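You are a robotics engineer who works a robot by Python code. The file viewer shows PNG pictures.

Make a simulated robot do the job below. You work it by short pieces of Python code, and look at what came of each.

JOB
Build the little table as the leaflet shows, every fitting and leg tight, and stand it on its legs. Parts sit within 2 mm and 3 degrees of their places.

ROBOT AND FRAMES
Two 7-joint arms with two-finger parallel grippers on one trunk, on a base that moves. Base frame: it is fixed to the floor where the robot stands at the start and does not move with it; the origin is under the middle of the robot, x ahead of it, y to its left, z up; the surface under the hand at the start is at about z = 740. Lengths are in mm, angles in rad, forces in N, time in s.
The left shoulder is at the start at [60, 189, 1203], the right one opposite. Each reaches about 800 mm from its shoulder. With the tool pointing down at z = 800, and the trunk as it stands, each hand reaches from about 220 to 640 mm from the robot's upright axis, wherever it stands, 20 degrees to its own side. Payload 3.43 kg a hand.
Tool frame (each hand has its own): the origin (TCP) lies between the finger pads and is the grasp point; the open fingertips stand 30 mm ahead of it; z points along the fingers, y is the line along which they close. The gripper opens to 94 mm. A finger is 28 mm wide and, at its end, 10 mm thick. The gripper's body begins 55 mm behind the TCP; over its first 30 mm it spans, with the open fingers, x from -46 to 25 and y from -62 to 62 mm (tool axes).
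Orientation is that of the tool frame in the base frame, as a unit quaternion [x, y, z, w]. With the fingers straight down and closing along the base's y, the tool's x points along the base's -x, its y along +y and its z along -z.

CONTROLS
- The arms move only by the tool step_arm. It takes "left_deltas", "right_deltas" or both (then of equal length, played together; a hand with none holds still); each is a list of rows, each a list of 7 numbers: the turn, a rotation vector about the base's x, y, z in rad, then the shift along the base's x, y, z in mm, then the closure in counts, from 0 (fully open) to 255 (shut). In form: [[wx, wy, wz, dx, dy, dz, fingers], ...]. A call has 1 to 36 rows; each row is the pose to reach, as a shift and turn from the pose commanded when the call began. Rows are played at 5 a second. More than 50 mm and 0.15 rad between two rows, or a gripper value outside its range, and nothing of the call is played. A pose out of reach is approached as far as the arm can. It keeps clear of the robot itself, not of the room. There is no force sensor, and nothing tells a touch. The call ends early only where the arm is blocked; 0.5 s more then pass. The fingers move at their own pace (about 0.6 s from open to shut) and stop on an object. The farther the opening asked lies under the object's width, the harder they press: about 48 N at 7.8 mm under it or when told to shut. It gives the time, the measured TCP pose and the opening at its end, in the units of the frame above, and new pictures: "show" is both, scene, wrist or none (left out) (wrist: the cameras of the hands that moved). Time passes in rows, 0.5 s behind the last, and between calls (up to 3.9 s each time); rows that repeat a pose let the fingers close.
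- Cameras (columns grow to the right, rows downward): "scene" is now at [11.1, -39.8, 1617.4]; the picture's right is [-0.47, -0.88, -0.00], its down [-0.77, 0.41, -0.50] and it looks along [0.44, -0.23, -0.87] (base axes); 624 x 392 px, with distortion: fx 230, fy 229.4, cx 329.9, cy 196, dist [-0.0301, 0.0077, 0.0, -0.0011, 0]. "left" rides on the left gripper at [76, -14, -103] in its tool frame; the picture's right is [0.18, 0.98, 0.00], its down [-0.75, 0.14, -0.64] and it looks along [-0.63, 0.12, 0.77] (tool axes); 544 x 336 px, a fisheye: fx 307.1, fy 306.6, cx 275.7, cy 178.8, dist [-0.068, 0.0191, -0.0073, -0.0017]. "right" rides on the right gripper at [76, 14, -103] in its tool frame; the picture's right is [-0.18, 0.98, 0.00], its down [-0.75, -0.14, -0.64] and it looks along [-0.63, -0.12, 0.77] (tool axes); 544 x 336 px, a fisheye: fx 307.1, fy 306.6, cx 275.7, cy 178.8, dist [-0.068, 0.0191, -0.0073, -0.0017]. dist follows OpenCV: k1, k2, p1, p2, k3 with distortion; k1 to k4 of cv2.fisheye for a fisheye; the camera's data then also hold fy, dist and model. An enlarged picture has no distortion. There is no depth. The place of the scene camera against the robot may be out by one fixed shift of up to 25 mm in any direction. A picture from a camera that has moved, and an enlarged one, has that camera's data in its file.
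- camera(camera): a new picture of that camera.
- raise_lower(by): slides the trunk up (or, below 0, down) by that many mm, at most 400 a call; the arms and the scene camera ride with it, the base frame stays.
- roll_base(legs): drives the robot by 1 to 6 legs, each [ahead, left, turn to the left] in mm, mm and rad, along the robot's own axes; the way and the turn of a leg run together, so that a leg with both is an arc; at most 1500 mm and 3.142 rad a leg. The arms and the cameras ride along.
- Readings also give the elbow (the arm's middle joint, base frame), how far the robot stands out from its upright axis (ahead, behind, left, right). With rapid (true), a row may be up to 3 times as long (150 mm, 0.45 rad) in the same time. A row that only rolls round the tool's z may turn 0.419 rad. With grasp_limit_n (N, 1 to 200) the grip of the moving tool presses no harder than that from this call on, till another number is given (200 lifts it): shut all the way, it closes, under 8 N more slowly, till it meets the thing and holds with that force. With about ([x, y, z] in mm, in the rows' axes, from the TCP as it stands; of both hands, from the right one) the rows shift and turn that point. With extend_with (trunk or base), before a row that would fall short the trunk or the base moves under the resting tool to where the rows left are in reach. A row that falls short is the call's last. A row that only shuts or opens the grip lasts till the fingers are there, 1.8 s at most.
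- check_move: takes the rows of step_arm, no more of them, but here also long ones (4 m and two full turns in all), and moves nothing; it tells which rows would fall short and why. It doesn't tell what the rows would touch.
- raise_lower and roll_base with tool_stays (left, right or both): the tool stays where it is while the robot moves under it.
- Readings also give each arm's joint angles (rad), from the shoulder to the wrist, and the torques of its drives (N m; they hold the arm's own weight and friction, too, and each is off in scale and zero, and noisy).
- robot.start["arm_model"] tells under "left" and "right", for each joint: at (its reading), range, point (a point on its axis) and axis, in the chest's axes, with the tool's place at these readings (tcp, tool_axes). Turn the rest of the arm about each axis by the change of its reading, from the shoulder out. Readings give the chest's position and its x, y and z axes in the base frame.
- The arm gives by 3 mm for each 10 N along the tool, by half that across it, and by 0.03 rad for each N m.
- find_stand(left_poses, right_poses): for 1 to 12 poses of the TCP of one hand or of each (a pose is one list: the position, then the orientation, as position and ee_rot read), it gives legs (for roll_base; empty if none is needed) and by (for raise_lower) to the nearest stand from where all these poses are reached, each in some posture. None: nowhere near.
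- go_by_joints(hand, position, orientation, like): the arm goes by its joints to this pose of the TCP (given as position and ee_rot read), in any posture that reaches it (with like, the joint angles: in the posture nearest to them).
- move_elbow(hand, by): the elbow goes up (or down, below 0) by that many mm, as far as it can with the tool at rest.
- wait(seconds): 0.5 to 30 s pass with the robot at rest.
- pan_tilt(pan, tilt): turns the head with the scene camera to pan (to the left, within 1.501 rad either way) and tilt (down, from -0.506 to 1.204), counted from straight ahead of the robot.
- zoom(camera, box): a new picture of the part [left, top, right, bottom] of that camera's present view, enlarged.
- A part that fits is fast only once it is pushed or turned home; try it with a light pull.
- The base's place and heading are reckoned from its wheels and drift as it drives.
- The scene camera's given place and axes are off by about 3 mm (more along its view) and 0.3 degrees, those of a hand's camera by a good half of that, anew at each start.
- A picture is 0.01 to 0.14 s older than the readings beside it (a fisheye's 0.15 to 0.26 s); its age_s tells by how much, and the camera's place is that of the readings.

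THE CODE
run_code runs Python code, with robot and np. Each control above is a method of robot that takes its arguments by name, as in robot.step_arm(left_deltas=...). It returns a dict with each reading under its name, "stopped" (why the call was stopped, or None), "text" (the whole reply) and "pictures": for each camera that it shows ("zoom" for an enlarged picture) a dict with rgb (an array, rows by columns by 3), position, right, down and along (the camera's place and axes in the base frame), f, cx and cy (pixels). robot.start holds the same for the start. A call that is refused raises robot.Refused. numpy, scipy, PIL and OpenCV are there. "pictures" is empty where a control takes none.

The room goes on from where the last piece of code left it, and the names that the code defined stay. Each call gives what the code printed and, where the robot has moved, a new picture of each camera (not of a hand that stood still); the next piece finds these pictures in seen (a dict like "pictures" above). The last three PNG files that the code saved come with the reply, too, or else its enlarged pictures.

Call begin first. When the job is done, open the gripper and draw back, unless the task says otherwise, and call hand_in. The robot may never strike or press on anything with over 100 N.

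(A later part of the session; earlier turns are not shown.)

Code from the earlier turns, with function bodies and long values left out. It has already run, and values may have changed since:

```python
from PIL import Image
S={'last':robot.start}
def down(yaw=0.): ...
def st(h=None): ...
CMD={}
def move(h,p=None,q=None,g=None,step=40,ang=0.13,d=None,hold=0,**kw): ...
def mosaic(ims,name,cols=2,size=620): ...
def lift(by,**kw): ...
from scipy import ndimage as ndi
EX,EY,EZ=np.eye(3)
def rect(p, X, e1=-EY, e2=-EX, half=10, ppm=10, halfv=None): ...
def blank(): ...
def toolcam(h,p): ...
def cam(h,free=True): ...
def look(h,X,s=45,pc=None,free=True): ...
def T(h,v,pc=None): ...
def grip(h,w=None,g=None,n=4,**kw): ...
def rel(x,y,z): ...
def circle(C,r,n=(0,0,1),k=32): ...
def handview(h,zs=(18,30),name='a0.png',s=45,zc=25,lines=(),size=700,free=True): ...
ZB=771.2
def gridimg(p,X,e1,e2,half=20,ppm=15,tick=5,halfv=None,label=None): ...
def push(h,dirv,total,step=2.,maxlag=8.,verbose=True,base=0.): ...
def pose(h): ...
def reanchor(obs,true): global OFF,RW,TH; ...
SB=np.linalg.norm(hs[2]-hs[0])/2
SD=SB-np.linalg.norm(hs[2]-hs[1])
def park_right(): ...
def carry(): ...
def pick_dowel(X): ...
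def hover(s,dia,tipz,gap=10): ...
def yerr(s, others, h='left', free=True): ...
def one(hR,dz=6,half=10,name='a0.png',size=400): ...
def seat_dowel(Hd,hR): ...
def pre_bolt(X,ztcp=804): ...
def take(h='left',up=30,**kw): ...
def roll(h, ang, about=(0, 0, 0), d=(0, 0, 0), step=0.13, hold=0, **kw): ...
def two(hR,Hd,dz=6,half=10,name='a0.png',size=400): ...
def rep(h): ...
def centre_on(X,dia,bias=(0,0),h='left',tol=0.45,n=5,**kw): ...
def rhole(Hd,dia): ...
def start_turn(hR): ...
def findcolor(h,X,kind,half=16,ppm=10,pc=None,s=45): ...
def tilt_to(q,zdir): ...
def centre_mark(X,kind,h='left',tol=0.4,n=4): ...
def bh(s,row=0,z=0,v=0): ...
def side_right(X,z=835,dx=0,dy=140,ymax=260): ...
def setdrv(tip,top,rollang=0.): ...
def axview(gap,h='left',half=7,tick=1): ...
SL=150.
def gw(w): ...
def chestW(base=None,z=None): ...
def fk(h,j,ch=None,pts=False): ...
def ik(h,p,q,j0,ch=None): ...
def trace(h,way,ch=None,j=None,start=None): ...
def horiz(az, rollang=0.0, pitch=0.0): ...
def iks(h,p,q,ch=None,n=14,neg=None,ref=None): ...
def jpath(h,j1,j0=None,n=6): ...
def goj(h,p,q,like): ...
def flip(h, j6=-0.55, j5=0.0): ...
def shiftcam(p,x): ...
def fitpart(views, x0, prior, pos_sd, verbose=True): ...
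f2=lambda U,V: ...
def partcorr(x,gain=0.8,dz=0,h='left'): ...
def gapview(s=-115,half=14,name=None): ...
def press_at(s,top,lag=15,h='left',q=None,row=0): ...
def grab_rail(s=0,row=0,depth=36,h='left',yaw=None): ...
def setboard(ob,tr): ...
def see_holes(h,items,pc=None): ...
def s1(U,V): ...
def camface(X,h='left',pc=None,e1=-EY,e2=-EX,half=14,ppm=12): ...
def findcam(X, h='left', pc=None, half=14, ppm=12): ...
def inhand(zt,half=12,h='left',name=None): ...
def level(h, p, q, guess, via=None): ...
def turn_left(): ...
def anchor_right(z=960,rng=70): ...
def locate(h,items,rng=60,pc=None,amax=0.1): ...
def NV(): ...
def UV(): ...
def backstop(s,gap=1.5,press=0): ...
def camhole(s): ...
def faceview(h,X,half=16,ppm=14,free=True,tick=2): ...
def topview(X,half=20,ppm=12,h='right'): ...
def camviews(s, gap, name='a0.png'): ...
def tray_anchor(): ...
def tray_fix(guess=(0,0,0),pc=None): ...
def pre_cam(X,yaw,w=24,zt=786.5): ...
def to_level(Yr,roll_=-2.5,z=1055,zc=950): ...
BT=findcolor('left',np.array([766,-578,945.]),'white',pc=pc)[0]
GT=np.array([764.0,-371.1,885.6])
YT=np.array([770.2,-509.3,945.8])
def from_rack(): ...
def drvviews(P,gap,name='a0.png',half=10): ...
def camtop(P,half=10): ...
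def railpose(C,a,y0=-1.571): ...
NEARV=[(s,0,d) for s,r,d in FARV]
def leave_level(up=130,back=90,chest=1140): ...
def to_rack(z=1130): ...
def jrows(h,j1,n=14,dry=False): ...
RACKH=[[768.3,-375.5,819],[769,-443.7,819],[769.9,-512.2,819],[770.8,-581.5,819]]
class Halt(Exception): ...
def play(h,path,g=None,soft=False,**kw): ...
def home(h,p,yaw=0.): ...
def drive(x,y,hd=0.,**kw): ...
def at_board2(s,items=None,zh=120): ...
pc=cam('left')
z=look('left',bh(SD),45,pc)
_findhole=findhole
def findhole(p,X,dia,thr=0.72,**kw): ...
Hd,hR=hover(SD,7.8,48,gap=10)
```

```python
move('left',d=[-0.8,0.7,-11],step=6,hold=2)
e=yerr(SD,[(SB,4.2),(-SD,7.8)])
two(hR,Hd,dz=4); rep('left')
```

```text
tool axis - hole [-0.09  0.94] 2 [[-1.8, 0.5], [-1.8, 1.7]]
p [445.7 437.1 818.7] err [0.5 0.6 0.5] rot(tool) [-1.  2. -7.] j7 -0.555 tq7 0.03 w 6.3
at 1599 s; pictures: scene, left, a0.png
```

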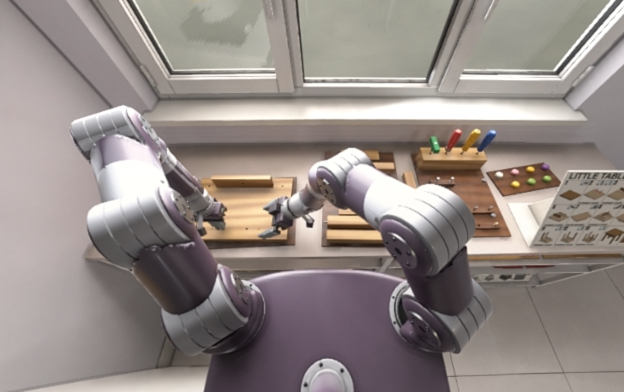

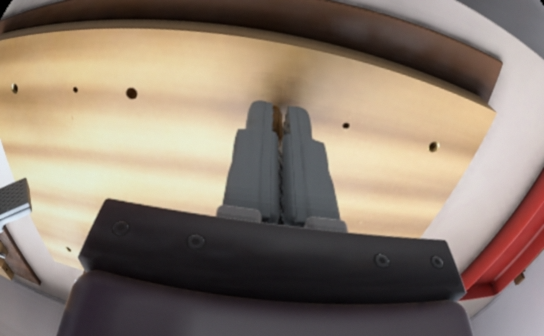

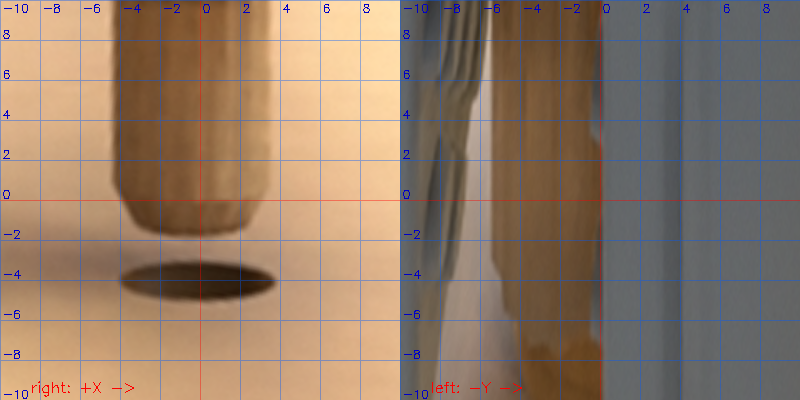

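```python
move('left',d=[0.2,-0.6,-0.8],hold=2)
e=yerr(SD,[(SB,4.2),(-SD,7.8)])
if abs(e[1])<0.8: ok=seat_dowel(Hd,hR)
else: two(hR,Hd,dz=4)
```

```text
tool axis - hole [-0.65  0.5 ] 2 [[-1.8, 0.7], [-1.7, 1.7]]
[1.3 0.3 2.2 3.3]
[3.2 4.7 6.7 8.4]
[10.7 11.3 14.9] 14.899999999999977
at 1613 s; pictures: scene, left, a0.png
```

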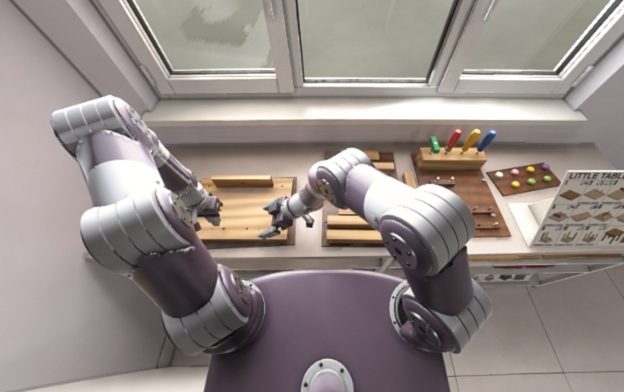

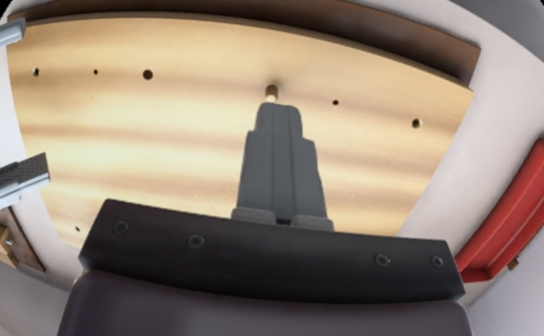

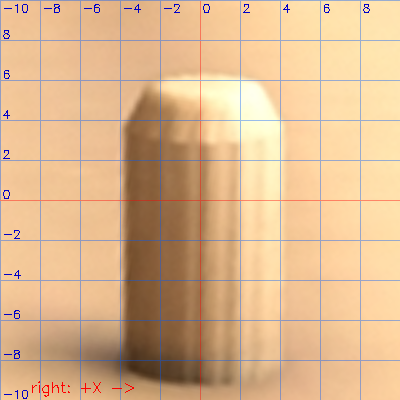

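```python
def go_tray():
    carry(); park_right(); drive(60,-600,0)
    move('left',(470,-430,860),down(0),g=0,hold=2)
    tray_fix()
go_tray()
a,b_=pick_dowel(np.array([458,-569,779.5]))
c=handview('left',(48,),name=None,zc=35)['im']
mosaic([a,b_,c],'a1.png',3,330); rep('left')
if not 5.5<S['last']['left_grip_width']<8: raise Halt('grip')
at_board2(-SD,[i for i in NEARV if abs(i[0]-SD)>1])
Hd,hR=hover(-SD,7.8,48,gap=6)
e=yerr(-SD,[(-SB,4.2),(SB,4.2)])
two(hR,Hd); rep('left')
```

```text
2 tray holes
reanchor: angle -0.0051 shift [-4.8  2.8] res 0.01 base [  52.46 -590.46   -0.01]
top [ 457.45 -569.55  779.5 ]
width 5.9
p [ 456.4 -566.9  895.9] err [-1.   2.7 -1.1] rot(tool) [-2.  1.  2.] j7 0.443 tq7 -0.04 w 5.9
coarse 70 -0.06 [-4.5  6.   0. ] 2 fine
reanchor: angle 0.0049 shift [-1.4 -4.9] res 0.24 base [77.37 42.83  0.01]
hole [448.83 351.42 771.2 ] right sees [448.39 351.42 771.41]
tool axis - hole [ 0.79 -0.53] 2 [[0.6, 2.0], [0.1, 0.9]]
p [448.6 350.8 825.2] err [-0.3 -0.7  0. ] rot(tool) [-4.  1.  1.] j7 -0.34 tq7 0.03 w 5.9
at 1653 s; pictures: scene, right, left, a1.png, n.png, a0.png
```

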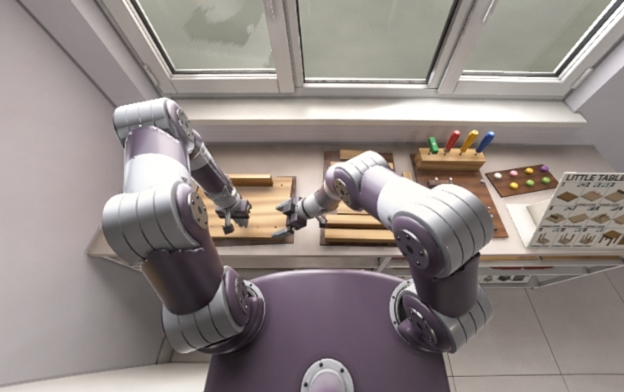

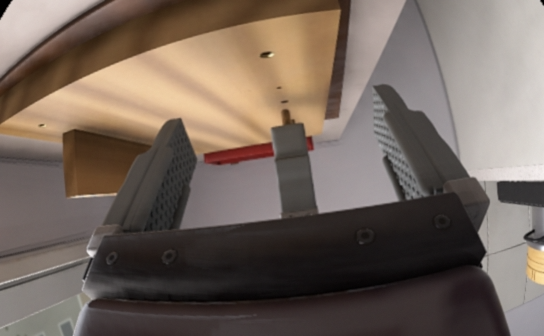

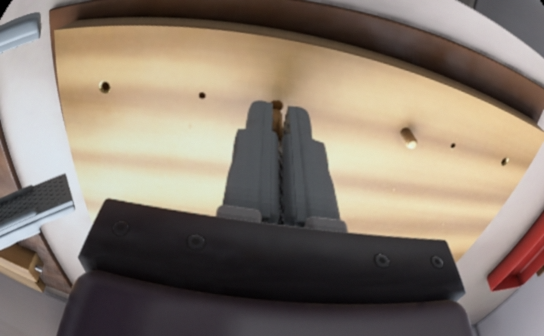

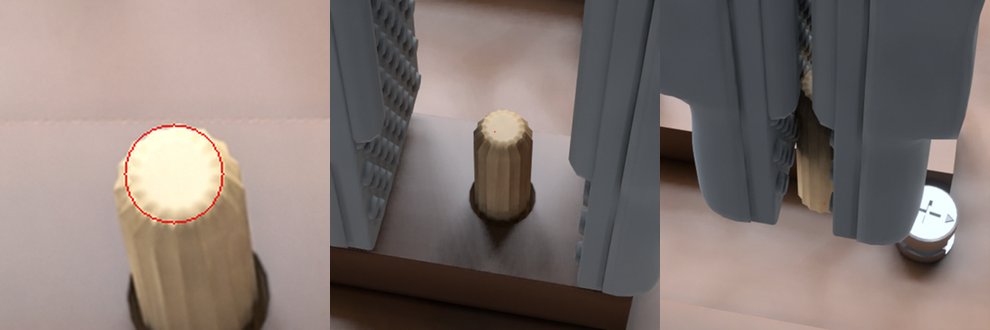

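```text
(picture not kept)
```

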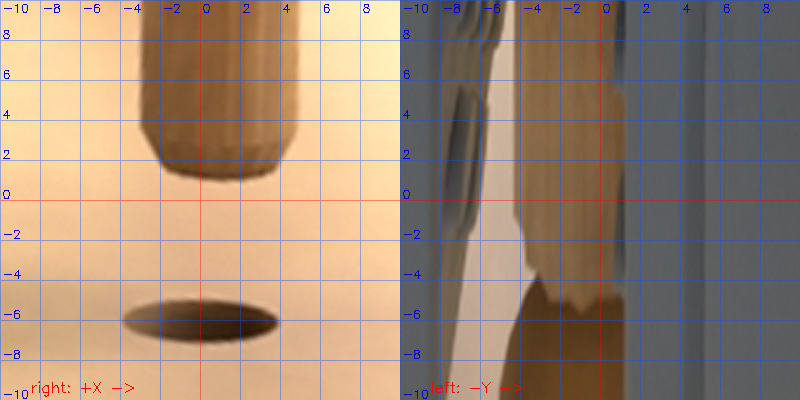

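```python
move('left',d=[-0.7,0.35,-5.8],step=4,hold=2)
e=yerr(-SD,[(-SB,4.2),(SB,4.2)])
two(hR,Hd,dz=4); rep('left')
```

```text
tool axis - hole [ 0.88 -0.29] 2 [[0.3, 2.4], [-0.1, 0.9]]
p [449.8 352.5 820.7] err [1.7 0.8 1.3] rot(tool) [-4.  1.  1.] j7 -0.342 tq7 -0.02 w 5.9
at 1654 s; pictures: scene, left, a0.png
```

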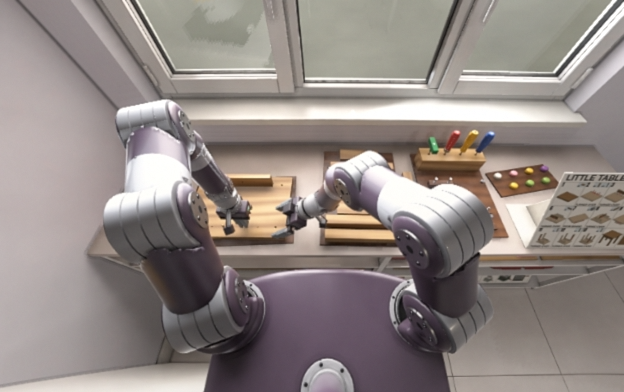

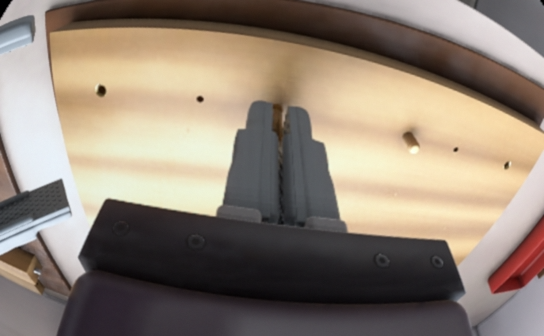

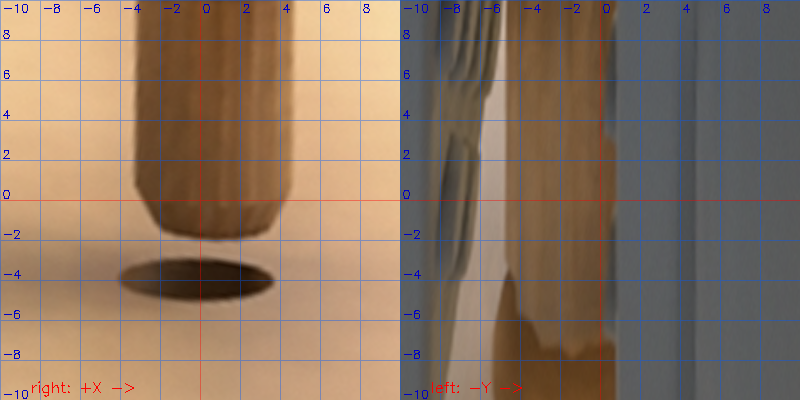

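```python
move('left',d=[-0.7,0.1,-0.8],hold=2)
e=yerr(-SD,[(-SB,4.2),(SB,4.2)])
if np.abs(e[:2]).max()<0.85: ok=seat_dowel(Hd,hR)
else: two(hR,Hd,dz=4)
```

```text
tool axis - hole [0.19 0.2 ] 2 [[0.0, 2.3], [-0.4, 1.5]]
[-1.1  0.1  1.7  1.4]
[3.5 4.2 5.9 8.2]
[ 9.3 10.8 13.3 16.3] 13.299999999999955
at 1667 s; pictures: scene, left, a0.png
```

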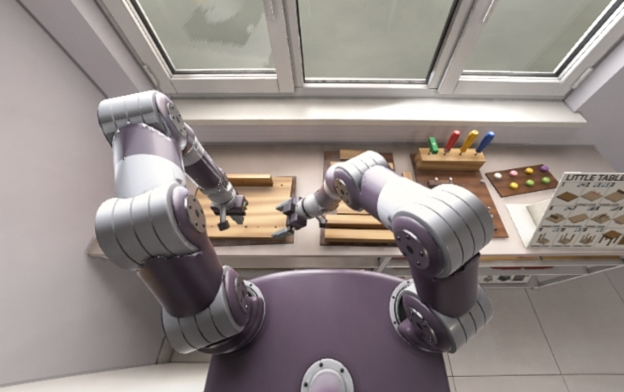

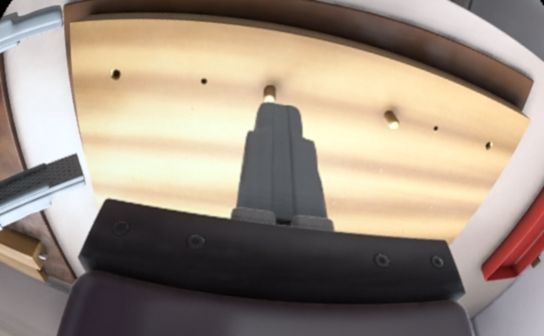

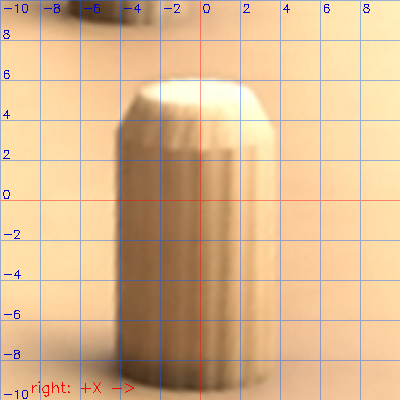

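```python
go_tray()
Xb=np.array([522.2,-508.5,788.2])
pre_bolt(Xb)
im=centre_on(Xb,6.3)
z=handview('left',(804-788.2,),name=None,zc=20,lines=[circle(T('left',[0,0,804-788.2]),3.2)])
mosaic([im,z['im']],'a0.png',size=450)
```

```text
2 tray holes
reanchor: angle -0.0091 shift [-2.8 -3.3] res 0.08 base [  55.93 -589.37   -0.01]
top [ 522.45 -510.25  788.2 ]
centre err [0.18 0.24]
at 1686 s; pictures: scene, right, left, a0.png
```

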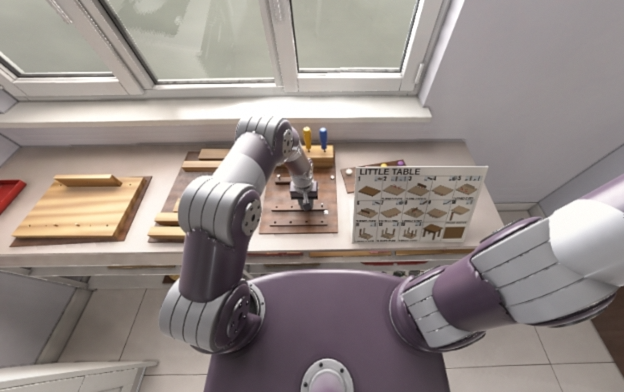

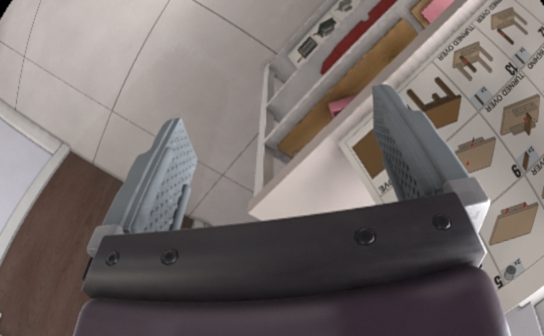

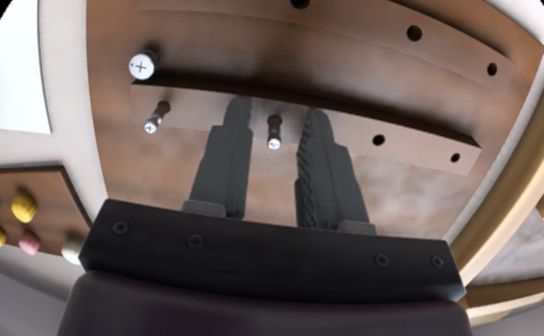

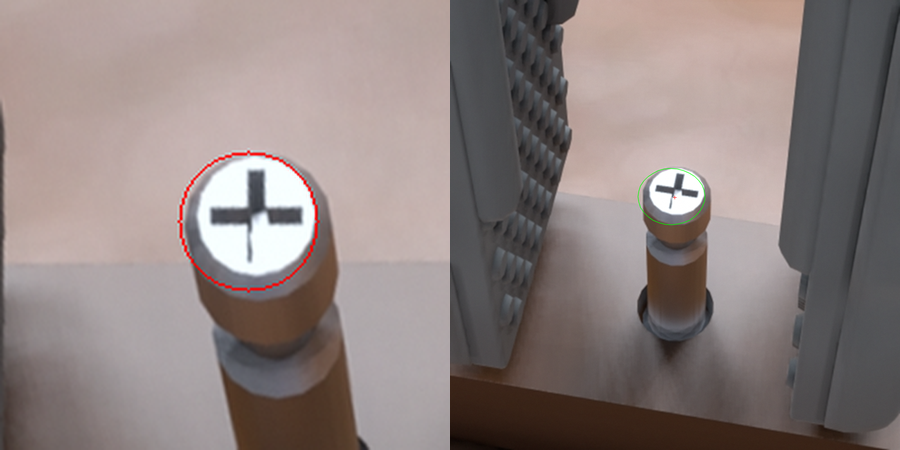

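```python
w=take()
BOLTV=[i for i in NEARV if abs(abs(i[0])-SD)>1]
def at_board2(s,items=None,zh=110):
    carry(); drive(80,50,0)
    X=bh(s); move('left',[X[0]+35,bh(0)[1],ZB+zh],down(0),hold=2)
    pc=cam('left'); ob,tr=see_holes('left',items,pc)
    if len(ob)<2: raise Halt('no holes')
    reanchor(ob,tr)
    side_right(bh(s))
at_board2(SB,BOLTV)
Hd,hR=hover(SB,4.2,52,gap=8)
a=one(hR,name=None)
roll('left',-3.1,step=0.3,hold=2)
def two2(dz=4,half=8,name='a0.png',extra=()):
    zr=look('right',hR+[0,0,dz]); pc=cam('left',free=False); zl=look('left',T('left',[0,0,52],pc),45,pc)
    zl=toolcam('left',zl)
    ims=[gridimg(zr,hR+[0,0,dz],EX,-EZ,half,int(200/half),2,label='right: +X ->'),gridimg(zl,np.array([0,0,52.+dz/2]),-EY,EZ,half*1.5,int(200/half/1.5),2,label='left: -y tool ->')]
    mosaic(list(extra)+ims,name,len(extra)+2,400)
two2(dz=6,half=10,extra=[a]); e=yerr(SB,[(-SB,4.2),(SL,8.3)]); rep('left')
```

```text
width 4.1
reanchor: angle -0.0009 shift [ 1.8 -2.3] res 0.38 base [77.22 49.71 -0.01]
hole [448.51 477.62 771.2 ] right sees None
Traceback (most recent call last):
  File "code212", line 12, in <module>
    a=one(hR,name=None)
  File "code42", line 15, in one
    zr=look('right',hR+[0,0,dz]); im=gridimg(zr,hR+[0,0,dz],EX,-EZ,half,20,2,label='right: +X ->')
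                    ~~^~~~~~~~~
TypeError: unsupported operand type(s) for +: 'NoneType' and 'list'
at 1706 s; pictures: scene, right, left, 2824_zoom.png, 2831_zoom.png, 2833_zoom.png
```

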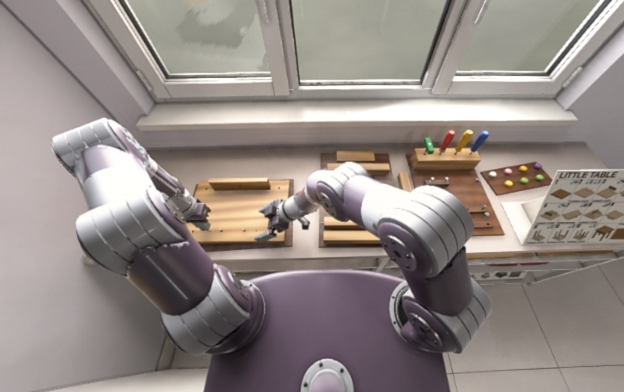

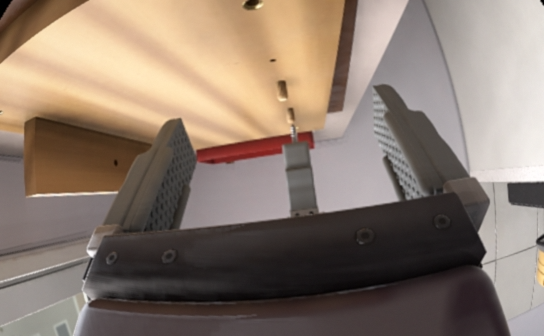

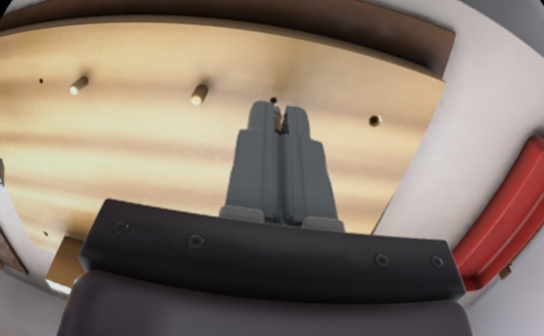

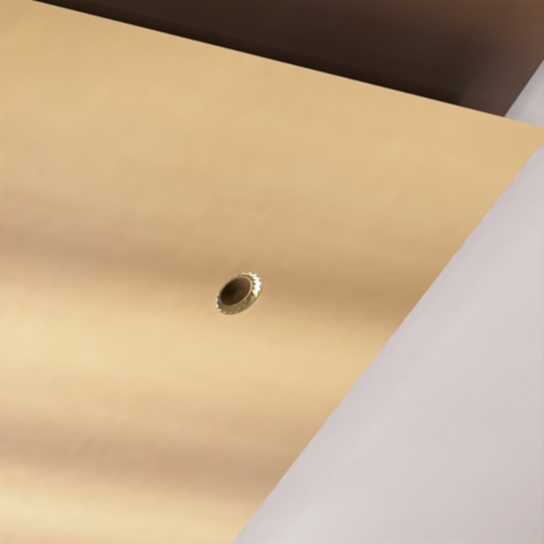

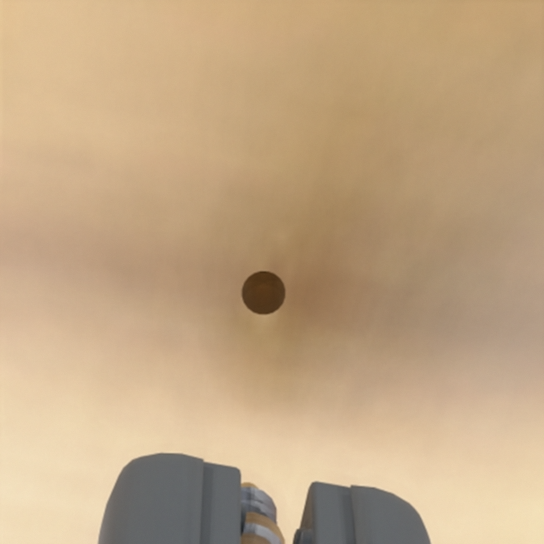

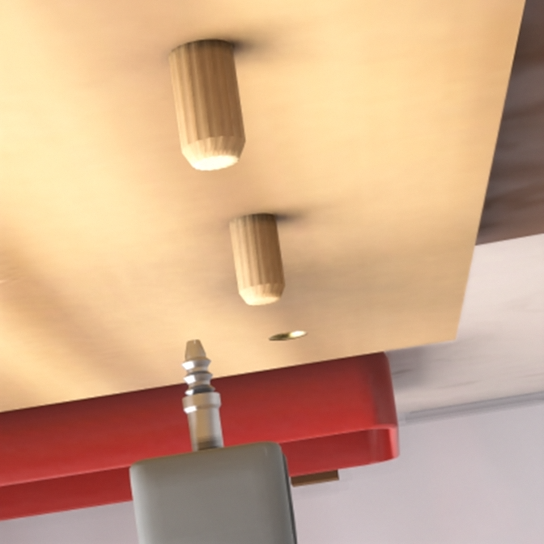

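```python
side_right(bh(SB),dx=-45,z=835); move('right',hold=2)
hR=rhole(Hd,4.2); print(Hd,hR)
if hR is None: hR=Hd.copy()
a=one(hR,name=None)
roll('left',-3.1,step=0.3,hold=2)
def two2(dz=4,half=8,name='a0.png',extra=()):
    zr=look('right',hR+[0,0,dz]); pc=cam('left',free=False); zl=look('left',T('left',[0,0,52],pc),45,pc)
    zl=toolcam('left',zl)
    ims=[gridimg(zr,hR+[0,0,dz],EX,-EZ,half,int(200/half),2,label='right: +X ->'),gridimg(zl,np.array([0,0,52.+dz/2]),-EY,EZ,half*1.5,int(200/half/1.5),2,label='left: -y tool ->')]
    mosaic(list(extra)+ims,name,len(extra)+2,400)
two2(dz=6,half=10,extra=[a]); rep('left'); print(cam('right')['position'])
```

```text
[448.51 477.62 771.2 ] [447.83 477.62 770.84]
p [449.4 477.5 830.3] err [ 0.9 -0.1 -0.9] rot(tool) [-1. -8. -1.] j7 2.449 tq7 -0.09 w 4.1
[390.06 134.53 846.43]
at 1711 s; pictures: scene, right, left, a0.png
```

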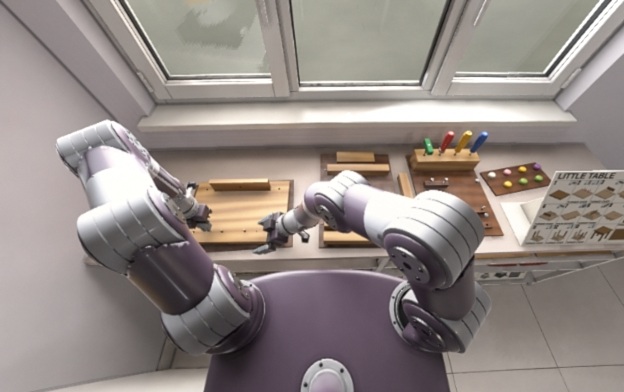

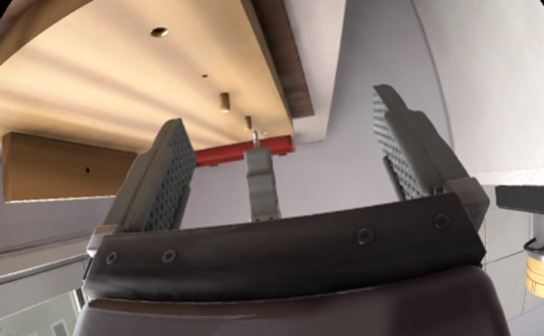

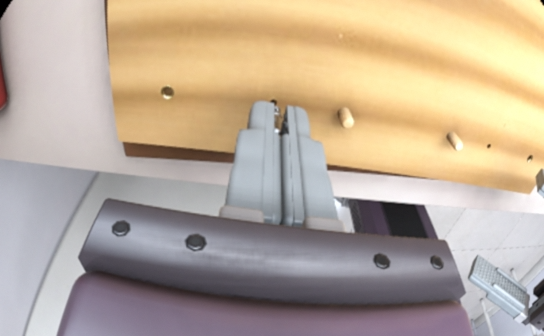

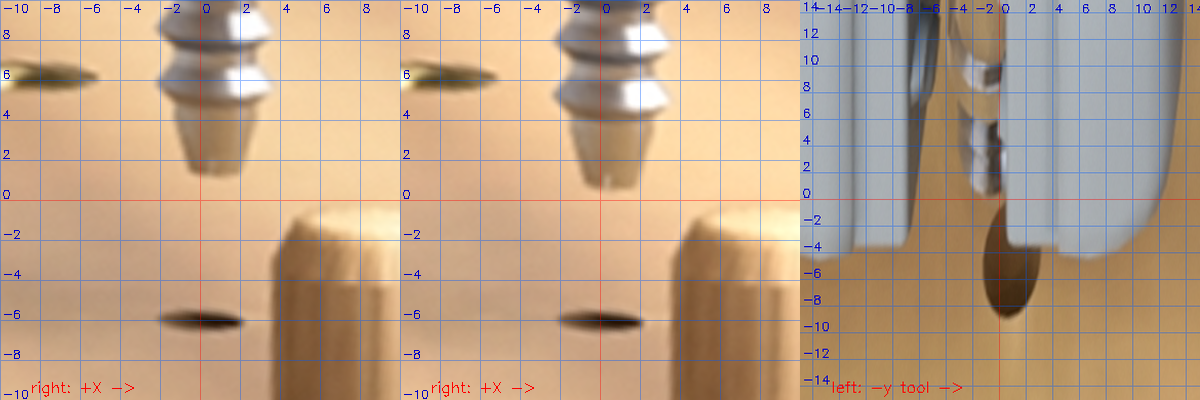

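```python
move('left',d=[-0.2,0.9,-5],step=3,hold=2)
two2(dz=3,half=7); rep('left')
```

```text
p [448.9 479.2 825.7] err [ 0.5  0.6 -0.5] rot(tool) [-1. -8.  1.] j7 2.442 tq7 0.02 w 4.1
at 1712 s; pictures: scene, left, a0.png
```

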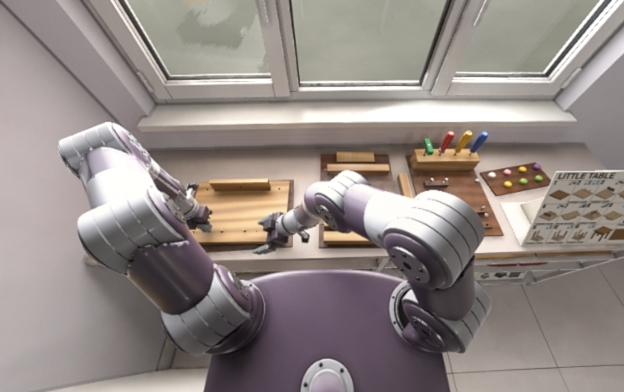

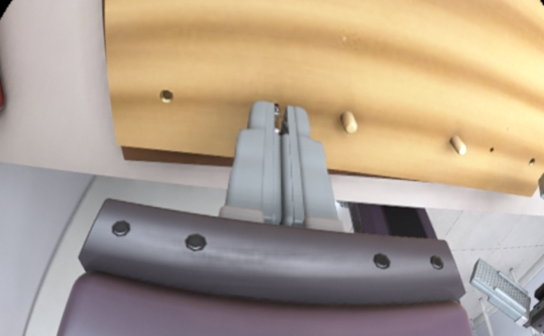

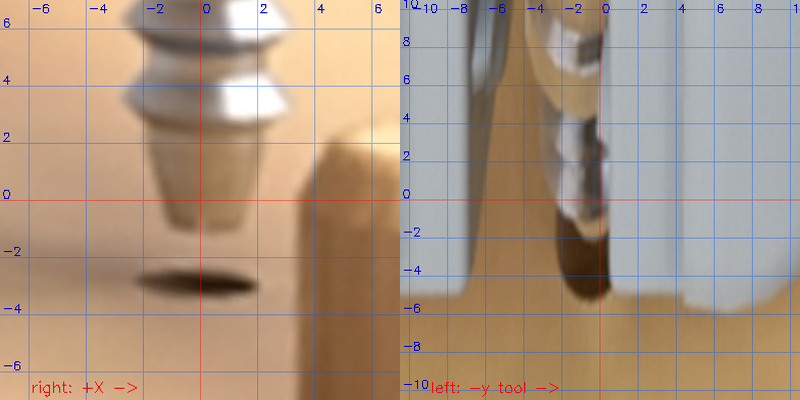

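```python
move('left',d=[-0.2,0,-1.5])
l=push('left',[0,0,-1],7.2,step=1.8,maxlag=2.2); a=one(hR,dz=3,half=7,name='a0.png',size=300)
if l[-1]<=2.2 or len(l)>=3: start_turn(hR)
```

```text
cmd [448.1 478.5 822.9] lag 0.1 err [-0.4  0.   0.1] rot [-0.  8. -1.] tq [-0.3, -10.99, -8.99, -2.39] 4.1
cmd [448.1 478.5 821.1] lag 0.2 err [-0.2  1.1  0.2] rot [ 1.  4. -1.] tq [-0.75, -10.26, -8.08, -1.79] 4.1
cmd [448.1 478.5 819.3] lag 2.1 err [ 0.4 -0.7  2.1] rot [-1. 10.  1.] tq [-1.57, -9.49, -7.81, -1.91] 4.1
cmd [448.1 478.5 817.5] lag 3.7 err [ 0.4 -0.7  3.7] rot [-1. 10.  1.] tq [-2.06, -8.49, -7.34, -2.12] 4.1
p [447.6 478.2 819.3] err [-0.5 -0.3  3.5] rot(tool) [-3. -4. -7.] j7 0.902 tq7 -0.02 w 4.1
p [449.7 479.9 818.3] err [1.6 1.4 3. ] rot(tool) [-3.  5. -5.] j7 -0.649 tq7 -0.15 w 4.1
p [449.6 479.9 818.2] err [ 1.5  1.3 -2.3] rot(tool) [-1.  2. -4.] j7 -0.653 tq7 -0.14 w 4.1
at 1722 s; pictures: scene, left, a0.png, a1.png
```

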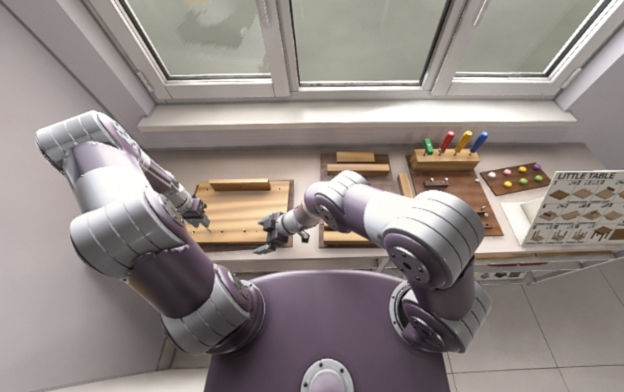

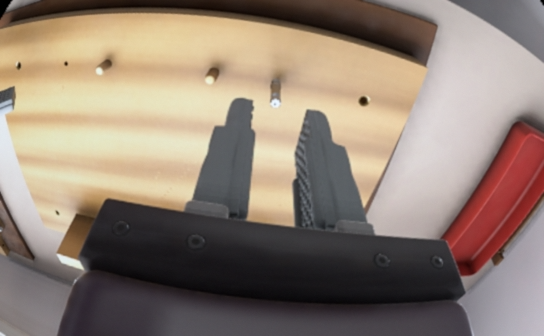

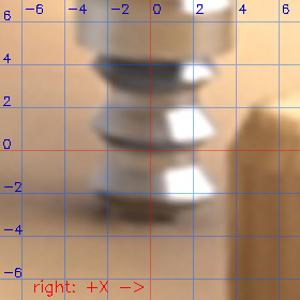

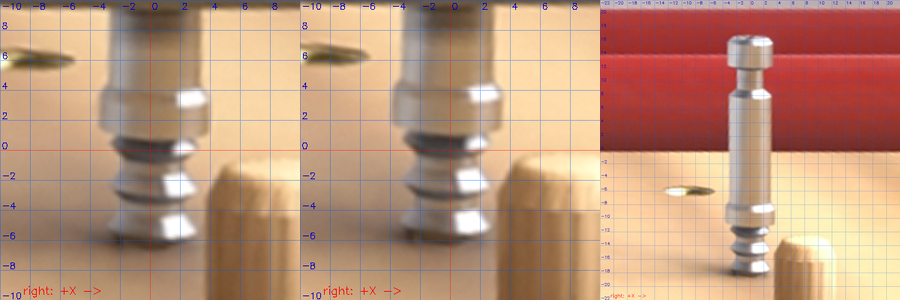

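```python
move('left',d=[0,0,30])
go_tray()
Xb=np.array([522.5,-568.5,788.2])
pre_bolt(Xb)
im=centre_on(Xb,6.3)
z=handview('left',(804-788.2,),name=None,zc=20,lines=[circle(T('left',[0,0,804-788.2]),3.2)])
mosaic([im,z['im']],'a1.png',size=350)
w=take()
if not 3.3<w<6: raise Halt('grip')
at_board2(-SB,[i for i in BOLTV if abs(i[0]-SB)>1])
Hd,hR=hover(-SB,4.2,52,gap=8)
if hR is None: hR=Hd.copy()
a=one(hR,name=None)
roll('left',-3.1,step=0.3,hold=2)
two2(dz=6,half=10,extra=[a]); rep('left')
```

```text
2 tray holes
reanchor: angle -0.0060 shift [-3.8 -1.8] res 0.05 base [  57.49 -602.23   -0.  ]
top [ 521.35 -568.95  788.2 ]
centre err [ 0.18 -0.58]
centre err [ 0.16 -0.54]
centre err [-0.2  -0.23]
width 4.4
reanchor: angle -0.0005 shift [ 2.6 -3.6] res 0.22 base [86.9  46.73  0.01]
hole [446.05 307.31 771.2 ] right sees [446.69 307.31 769.57]
p [446.1 309.3 830.3] err [ 0.1  2.  -0.9] rot(tool) [ 1. -4. -1.] j7 2.892 tq7 -0.02 w 4.4
at 1767 s; pictures: scene, right, left, a1.png, a0.png
```

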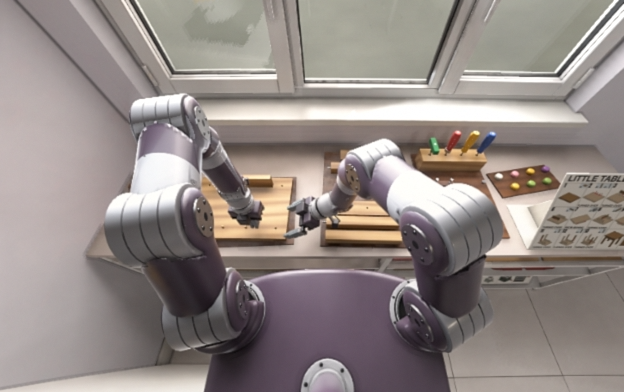

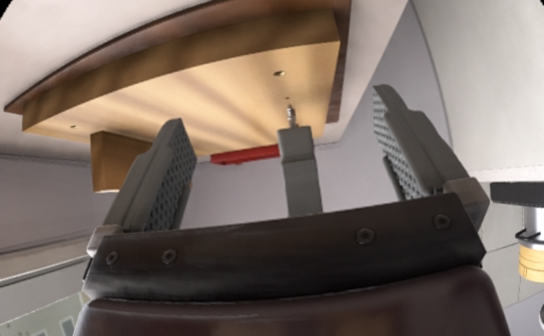

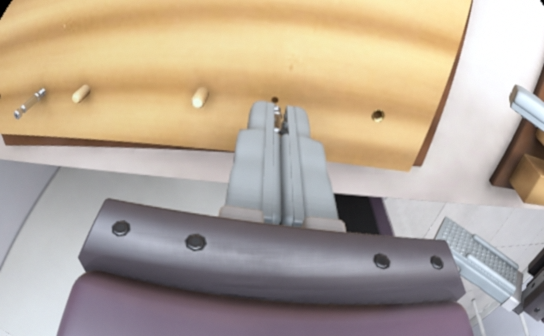

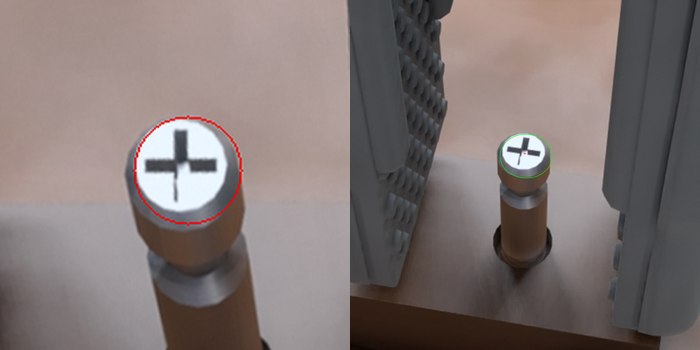

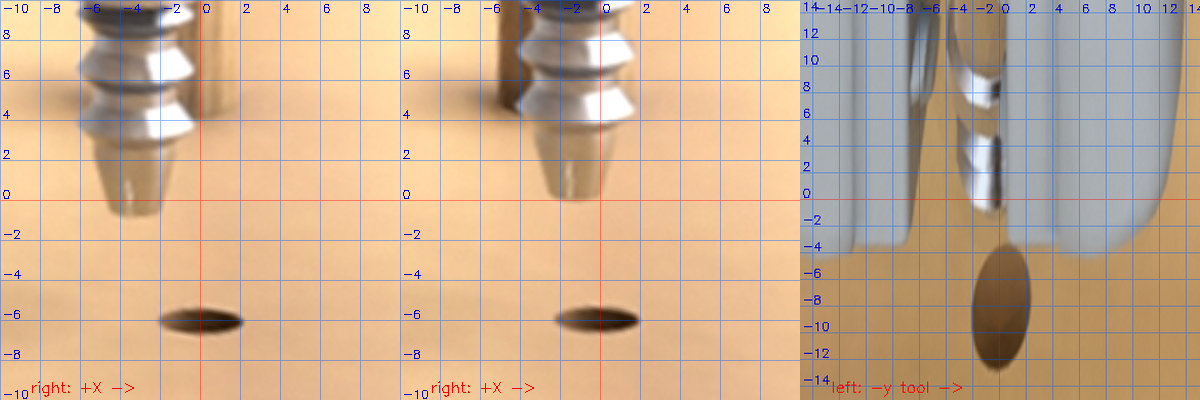

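```python
move('left',d=[1.1,0.3,-4.5],step=3,hold=2)
two2(dz=3,half=7); rep('left')
```

```text
p [445.7 308.9 824.4] err [-1.5  1.3 -2.3] rot(tool) [ 1. -3.  1.] j7 2.89 tq7 0.06 w 4.4
at 1768 s; pictures: scene, left, a0.png
```

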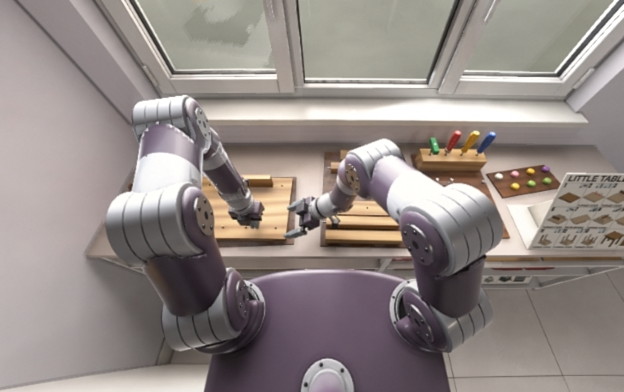

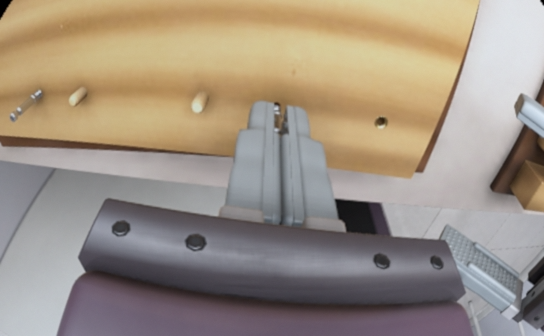

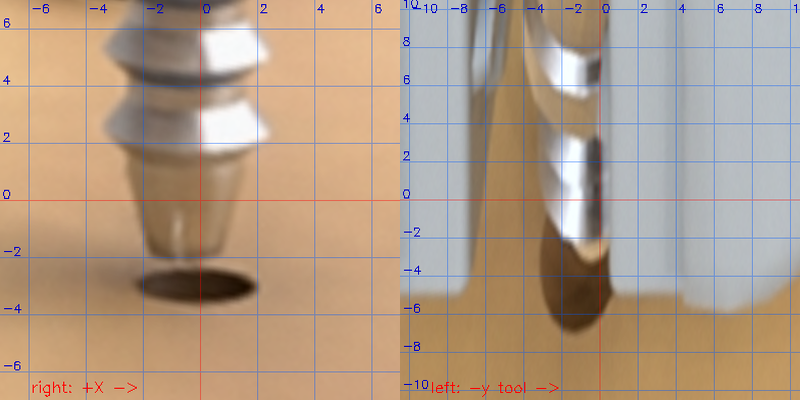

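```python
move('left',d=[0.4,-0.6,0],hold=2)
two2(dz=3,half=7,name='a2.png')
l=push('left',[0,0,-1],7.2,step=1.8,maxlag=2.2); a=one(hR,dz=3,half=7,name='a0.png',size=300)
def start_turn(hR,about=(0,0,0)):
    move('left',d=[0,0,-1.2]); ims=[]
    for i in range(2):
        r=roll('left',1.55,about=about,d=[0,0,-0.5],step=0.2); rep('left')
    ims.append(one(hR,name=None))
    lag=pose('left')[0][2]-CMD['left'][0][2]
    move('left',d=[0,0,lag+2.2],hold=2); rep('left'); ims.append(one(hR,name=None))
    move('left',d=[0,0,-2.2],hold=1)
    mosaic(ims,'a1.png',3,300)
if l[-1]<=2.2 or len(l)>=3: start_turn(hR,about=(0.8,0,52))
```

```text
cmd [447.6 307.  824.9] lag -2.3 err [-0.3  1.  -2.3] rot [ 1.  2. -1.] tq [-0.58, -9.55, -8.06, -1.57] 4.4
cmd [447.6 307.  823.1] lag -1.2 err [-1.5  0.8 -1.2] rot [ 1.  2. -1.] tq [-0.84, -9.8, -7.74, -1.6] 4.4
cmd [447.6 307.  821.3] lag -0.0 err [-0.7  0.6 -0. ] rot [-1.  2. -1.] tq [-0.08, -8.42, -7.69, -1.62] 4.4
cmd [447.6 307.  819.5] lag 1.7 err [-0.5  0.4  1.7] rot [ 3.  5. -1.] tq [-1.25, -7.65, -6.64, -1.78] 4.4
p [447.3 308.9 819.4] err [-1.1  1.1  1.6] rot(tool) [-1.  2. -6.] j7 1.318 tq7 -0.06 w 4.4
p [448.4 308.7 819.3] err [-0.7  1.7  2. ] rot(tool) [-2. -1. -7.] j7 -0.208 tq7 -0.2 w 4.4
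p [448.1 308.7 819.3] err [-1.1  1.7 -2.2] rot(tool) [-1. -4. -5.] j7 -0.215 tq7 -0.01 w 4.4
at 1776 s; pictures: scene, left, a2.png, a0.png, a1.png
```

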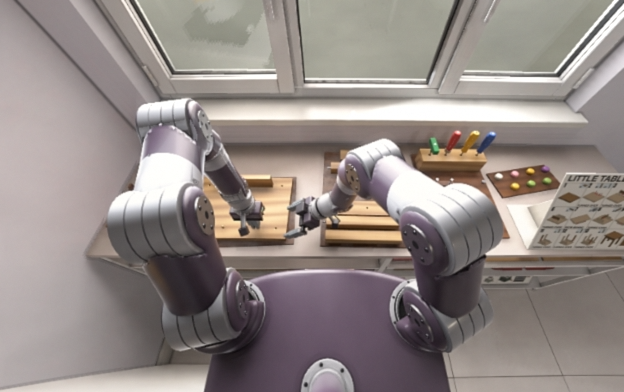

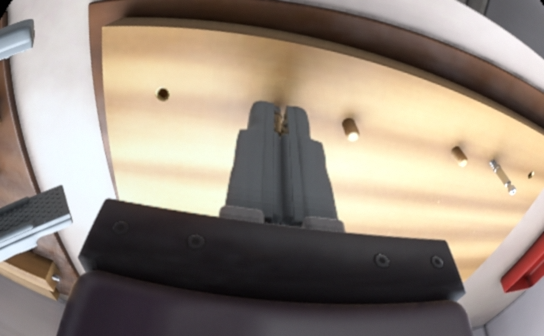

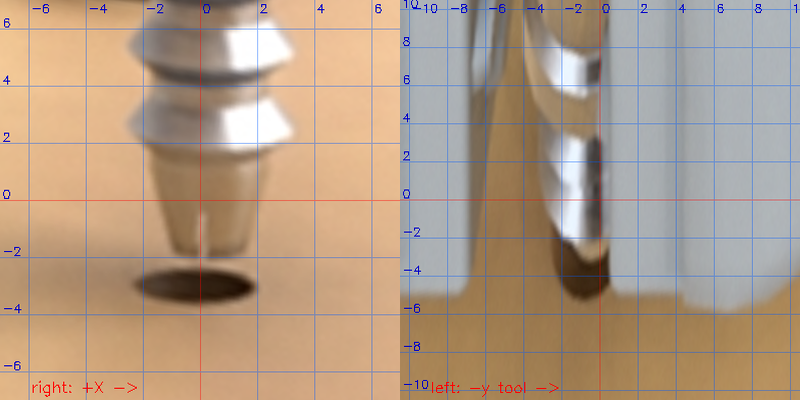

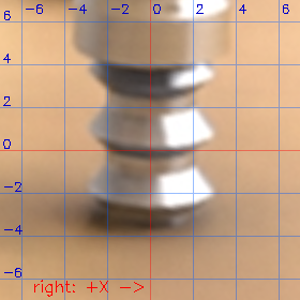

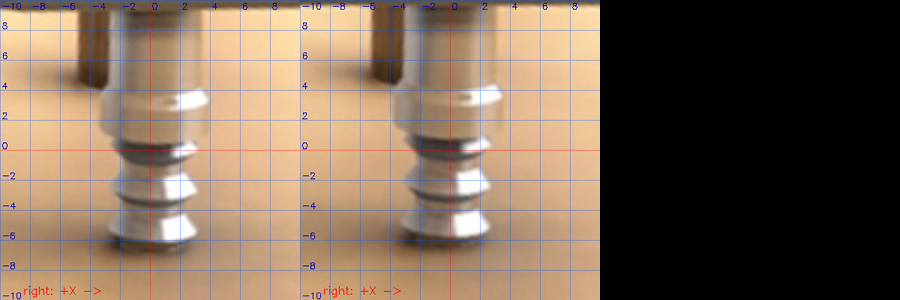

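```python
grip('left',25); move('left',d=[0,0,45],step=15); move('left',q=down(0),d=[0,0,40],hold=1)
Image.fromarray(one(hR,dz=18,half=22,name=None)).resize((300,300)).save('a1.png')
def marks(pc):
    out={}
    for nm,X in (('y',YT),('b',BT),('g',GT)):
        ppm=3; hw=130; im=rect(pc,X,half=hw,ppm=ppm).astype(int); r_,g_,b_=im[...,0],im[...,1],im[...,2]
        m={'y':(r_>130)&(g_>0.68*r_)&(b_<0.55*r_)|((r_>235)&(g_>235)&(b_<g_-25)),'b':(b_>110)&(b_>1.35*r_),'g':(g_>80)&(g_>1.2*r_)&(g_>1.08*b_)}[nm]
        hole=ndi.binary_fill_holes(ndi.binary_closing(m,iterations=1))&~m; lab,n=ndi.label(ndi.binary_opening(hole,iterations=1)); c=[]
        for i in range(1,n+1):
            a=(lab==i).sum()/ppm**2
            if 15<a<90:
                ci=np.array(ndi.center_of_mass(lab==i)); d=(ci+0.5)/ppm-hw; c.append(X-d[1]*EY-d[0]*EX)
        if c: out[nm]=c
    return out
def rack_fix(skip=''):
    pc=cam('left'); mk=marks(pc); T_={'y':YT,'b':BT,'g':GT}; print({k:np.round(v,1).tolist() for k,v in mk.items()})
    ks=[k for k in mk if k not in skip and len(mk[k])==1]
    if len(ks)<2: raise Halt('marks')
    o=np.array([mk[k][0] for k in ks]); t_=np.array([T_[k] for k in ks])
    if abs(np.linalg.norm((o[0]-o[-1])[:2])-np.linalg.norm((t_[0]-t_[-1])[:2]))>6: raise Halt('marks do not fit')
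    reanchor(o,t_)
carry(); park_right(); move('right',rel(200,-420,1000),down(-0.8)); grip('left',g=0)
lift(1225-S['last']['chest position'][2])
to_rack(1110)
move('left',[735,-460,1085],down(0),hold=2)
rack_fix()
```

```text
{'y': [[777.0, -483.5, 945.8], [762.8, -490.7, 945.8], [748.5, -478.3, 945.8]], 'g': [[767.2, -343.7, 885.6]]}
Traceback (most recent call last):
  File "code219", line 26, in <module>
    rack_fix()
    ~~~~~~~~^^
  File "code219", line 18, in rack_fix
    if len(ks)<2: raise Halt('marks')
                  ^^^^^^^^^^^^^^^^^^^
Halt: marks
at 1807 s; pictures: scene, right, left, a1.png
```

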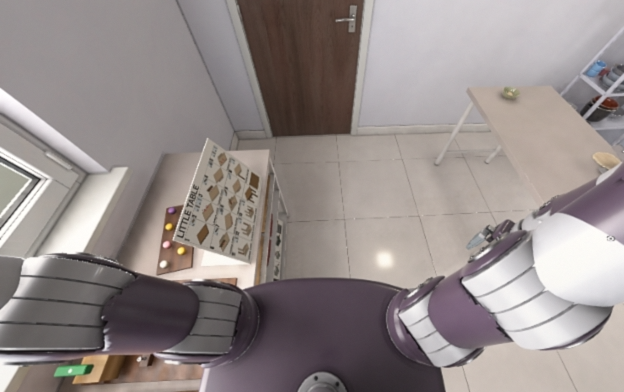

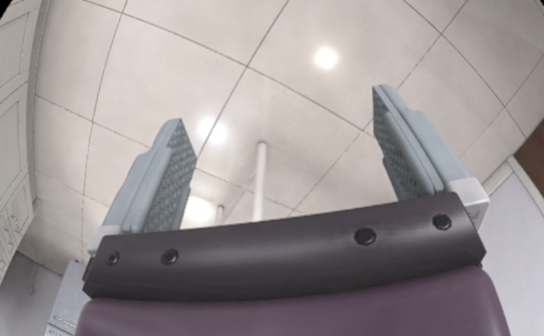

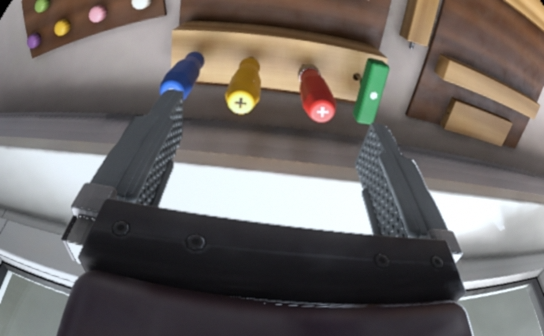

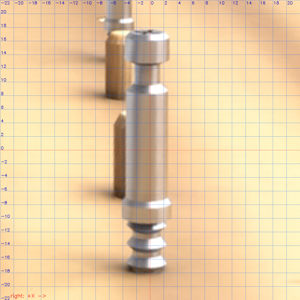

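```python
def rack_fix():
    pc=cam('left'); mk=marks(pc)
    if len(mk.get('g',[]))!=1: raise Halt('green mark')
    sh=mk['g'][0]-GT
    g_=findcolor('left',GT+sh,'white',pc=pc)[0]; y_=findcolor('left',YT+sh+[5,0,0],'cross',pc=pc,half=20,s=55)[0]
    if g_ is None or y_ is None: raise Halt('marks')
    reanchor([g_,y_],[GT,YT])
rack_fix()
def over_tool(X,yaw,kind='white'):
    move('left',[X[0],X[1],1040],down(yaw),g=gw(50)); move('left',[X[0],X[1],1000],hold=2)
    centre_mark(np.array(X,float),kind)
over_tool([769.5,-440,945],1.571+0.17)
blank()
```

```text
reanchor: angle -0.0282 shift [ -5.5 -27.3] res 1.03 base [  97.57 -386.08   -1.6 ]
centre err [-3.48  5.27] ang 0.209
centre err [-1.32  2.76] ang 0.211
centre err [ 1.08 -2.31] ang 0.207
centre err [ 0.59 -1.13] ang 0.21
at 1814 s; pictures: scene, left, n.png
```

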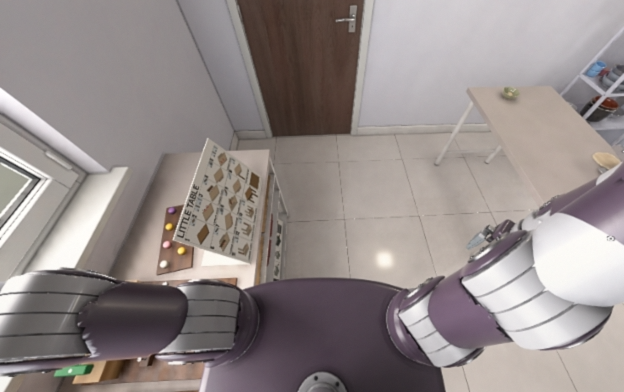

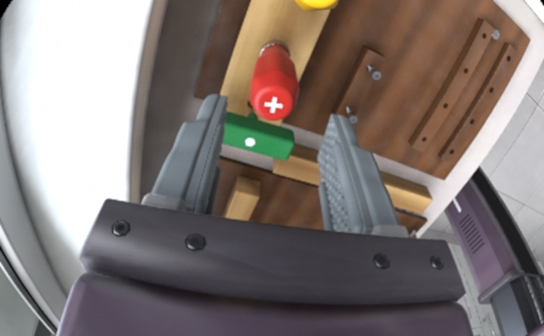

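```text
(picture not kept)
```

```python
def grasp_tool(H,ztop=945,depth=46,yaw=None,kind='white'):
    pc=cam('left'); tp,tq=pc['tool']; top=findcolor('left',np.r_[tp[:2],ztop],kind,pc=pc)[0]
    off=CMD['left'][0]-tp; off[2]=0
    ax=np.array(H,float)-top; ax/=np.linalg.norm(ax); print('top',top,'axis',ax.round(3))
    if np.hypot(*ax[:2])>0.08: raise Halt('lean')
    q=tilt_to(down(yaw),ax)
    move('left',top+off-ax*45,q,hold=1); move('left',top+off+ax*15,step=15); move('left',top+off+ax*depth,step=8,hold=1); rep('left')
    w=grip('left',g=255,n=6); rep('left')
    move('left',d=-ax*30,step=8); move('left',d=-ax*55,step=15); rep('left')
    return w
w=grasp_tool(RACKH[1],yaw=1.571+0.2)
move('left',d=[0,0,60]); move('left',d=[-60,0,20]); rep('left')
setdrv([0,0,145],[0,0,-45]); Image.fromarray(axview(0,half=10,tick=2)).save('a0.png')
```

```text
top [ 767.78 -436.85  945.  ] axis [ 0.01 -0.05 -1.  ]
p [ 768.1 -440.3  899. ] err [-0.1 -1.2 -0.1] rot(tool) [-2.  1. -4.] j7 1.646 tq7 -0.05 w 49.9
p [ 768.9 -438.5  898.8] err [ 0.7  0.6 -0.3] rot(tool) [-1. -0. -5.] j7 1.649 tq7 -0.03 w 26.9
p [ 767.3 -434.5  983. ] err [-0.  -0.  -0.9] rot(tool) [-3.  3. -4.] j7 1.653 tq7 0.01 w 26.9
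p [ 708.4 -435.6 1064.3] err [ 1.  -1.1  0.4] rot(tool) [-5.  2. -7.] j7 1.646 tq7 -0.08 w 26.9
at 1823 s; pictures: scene, left, a0.png
```

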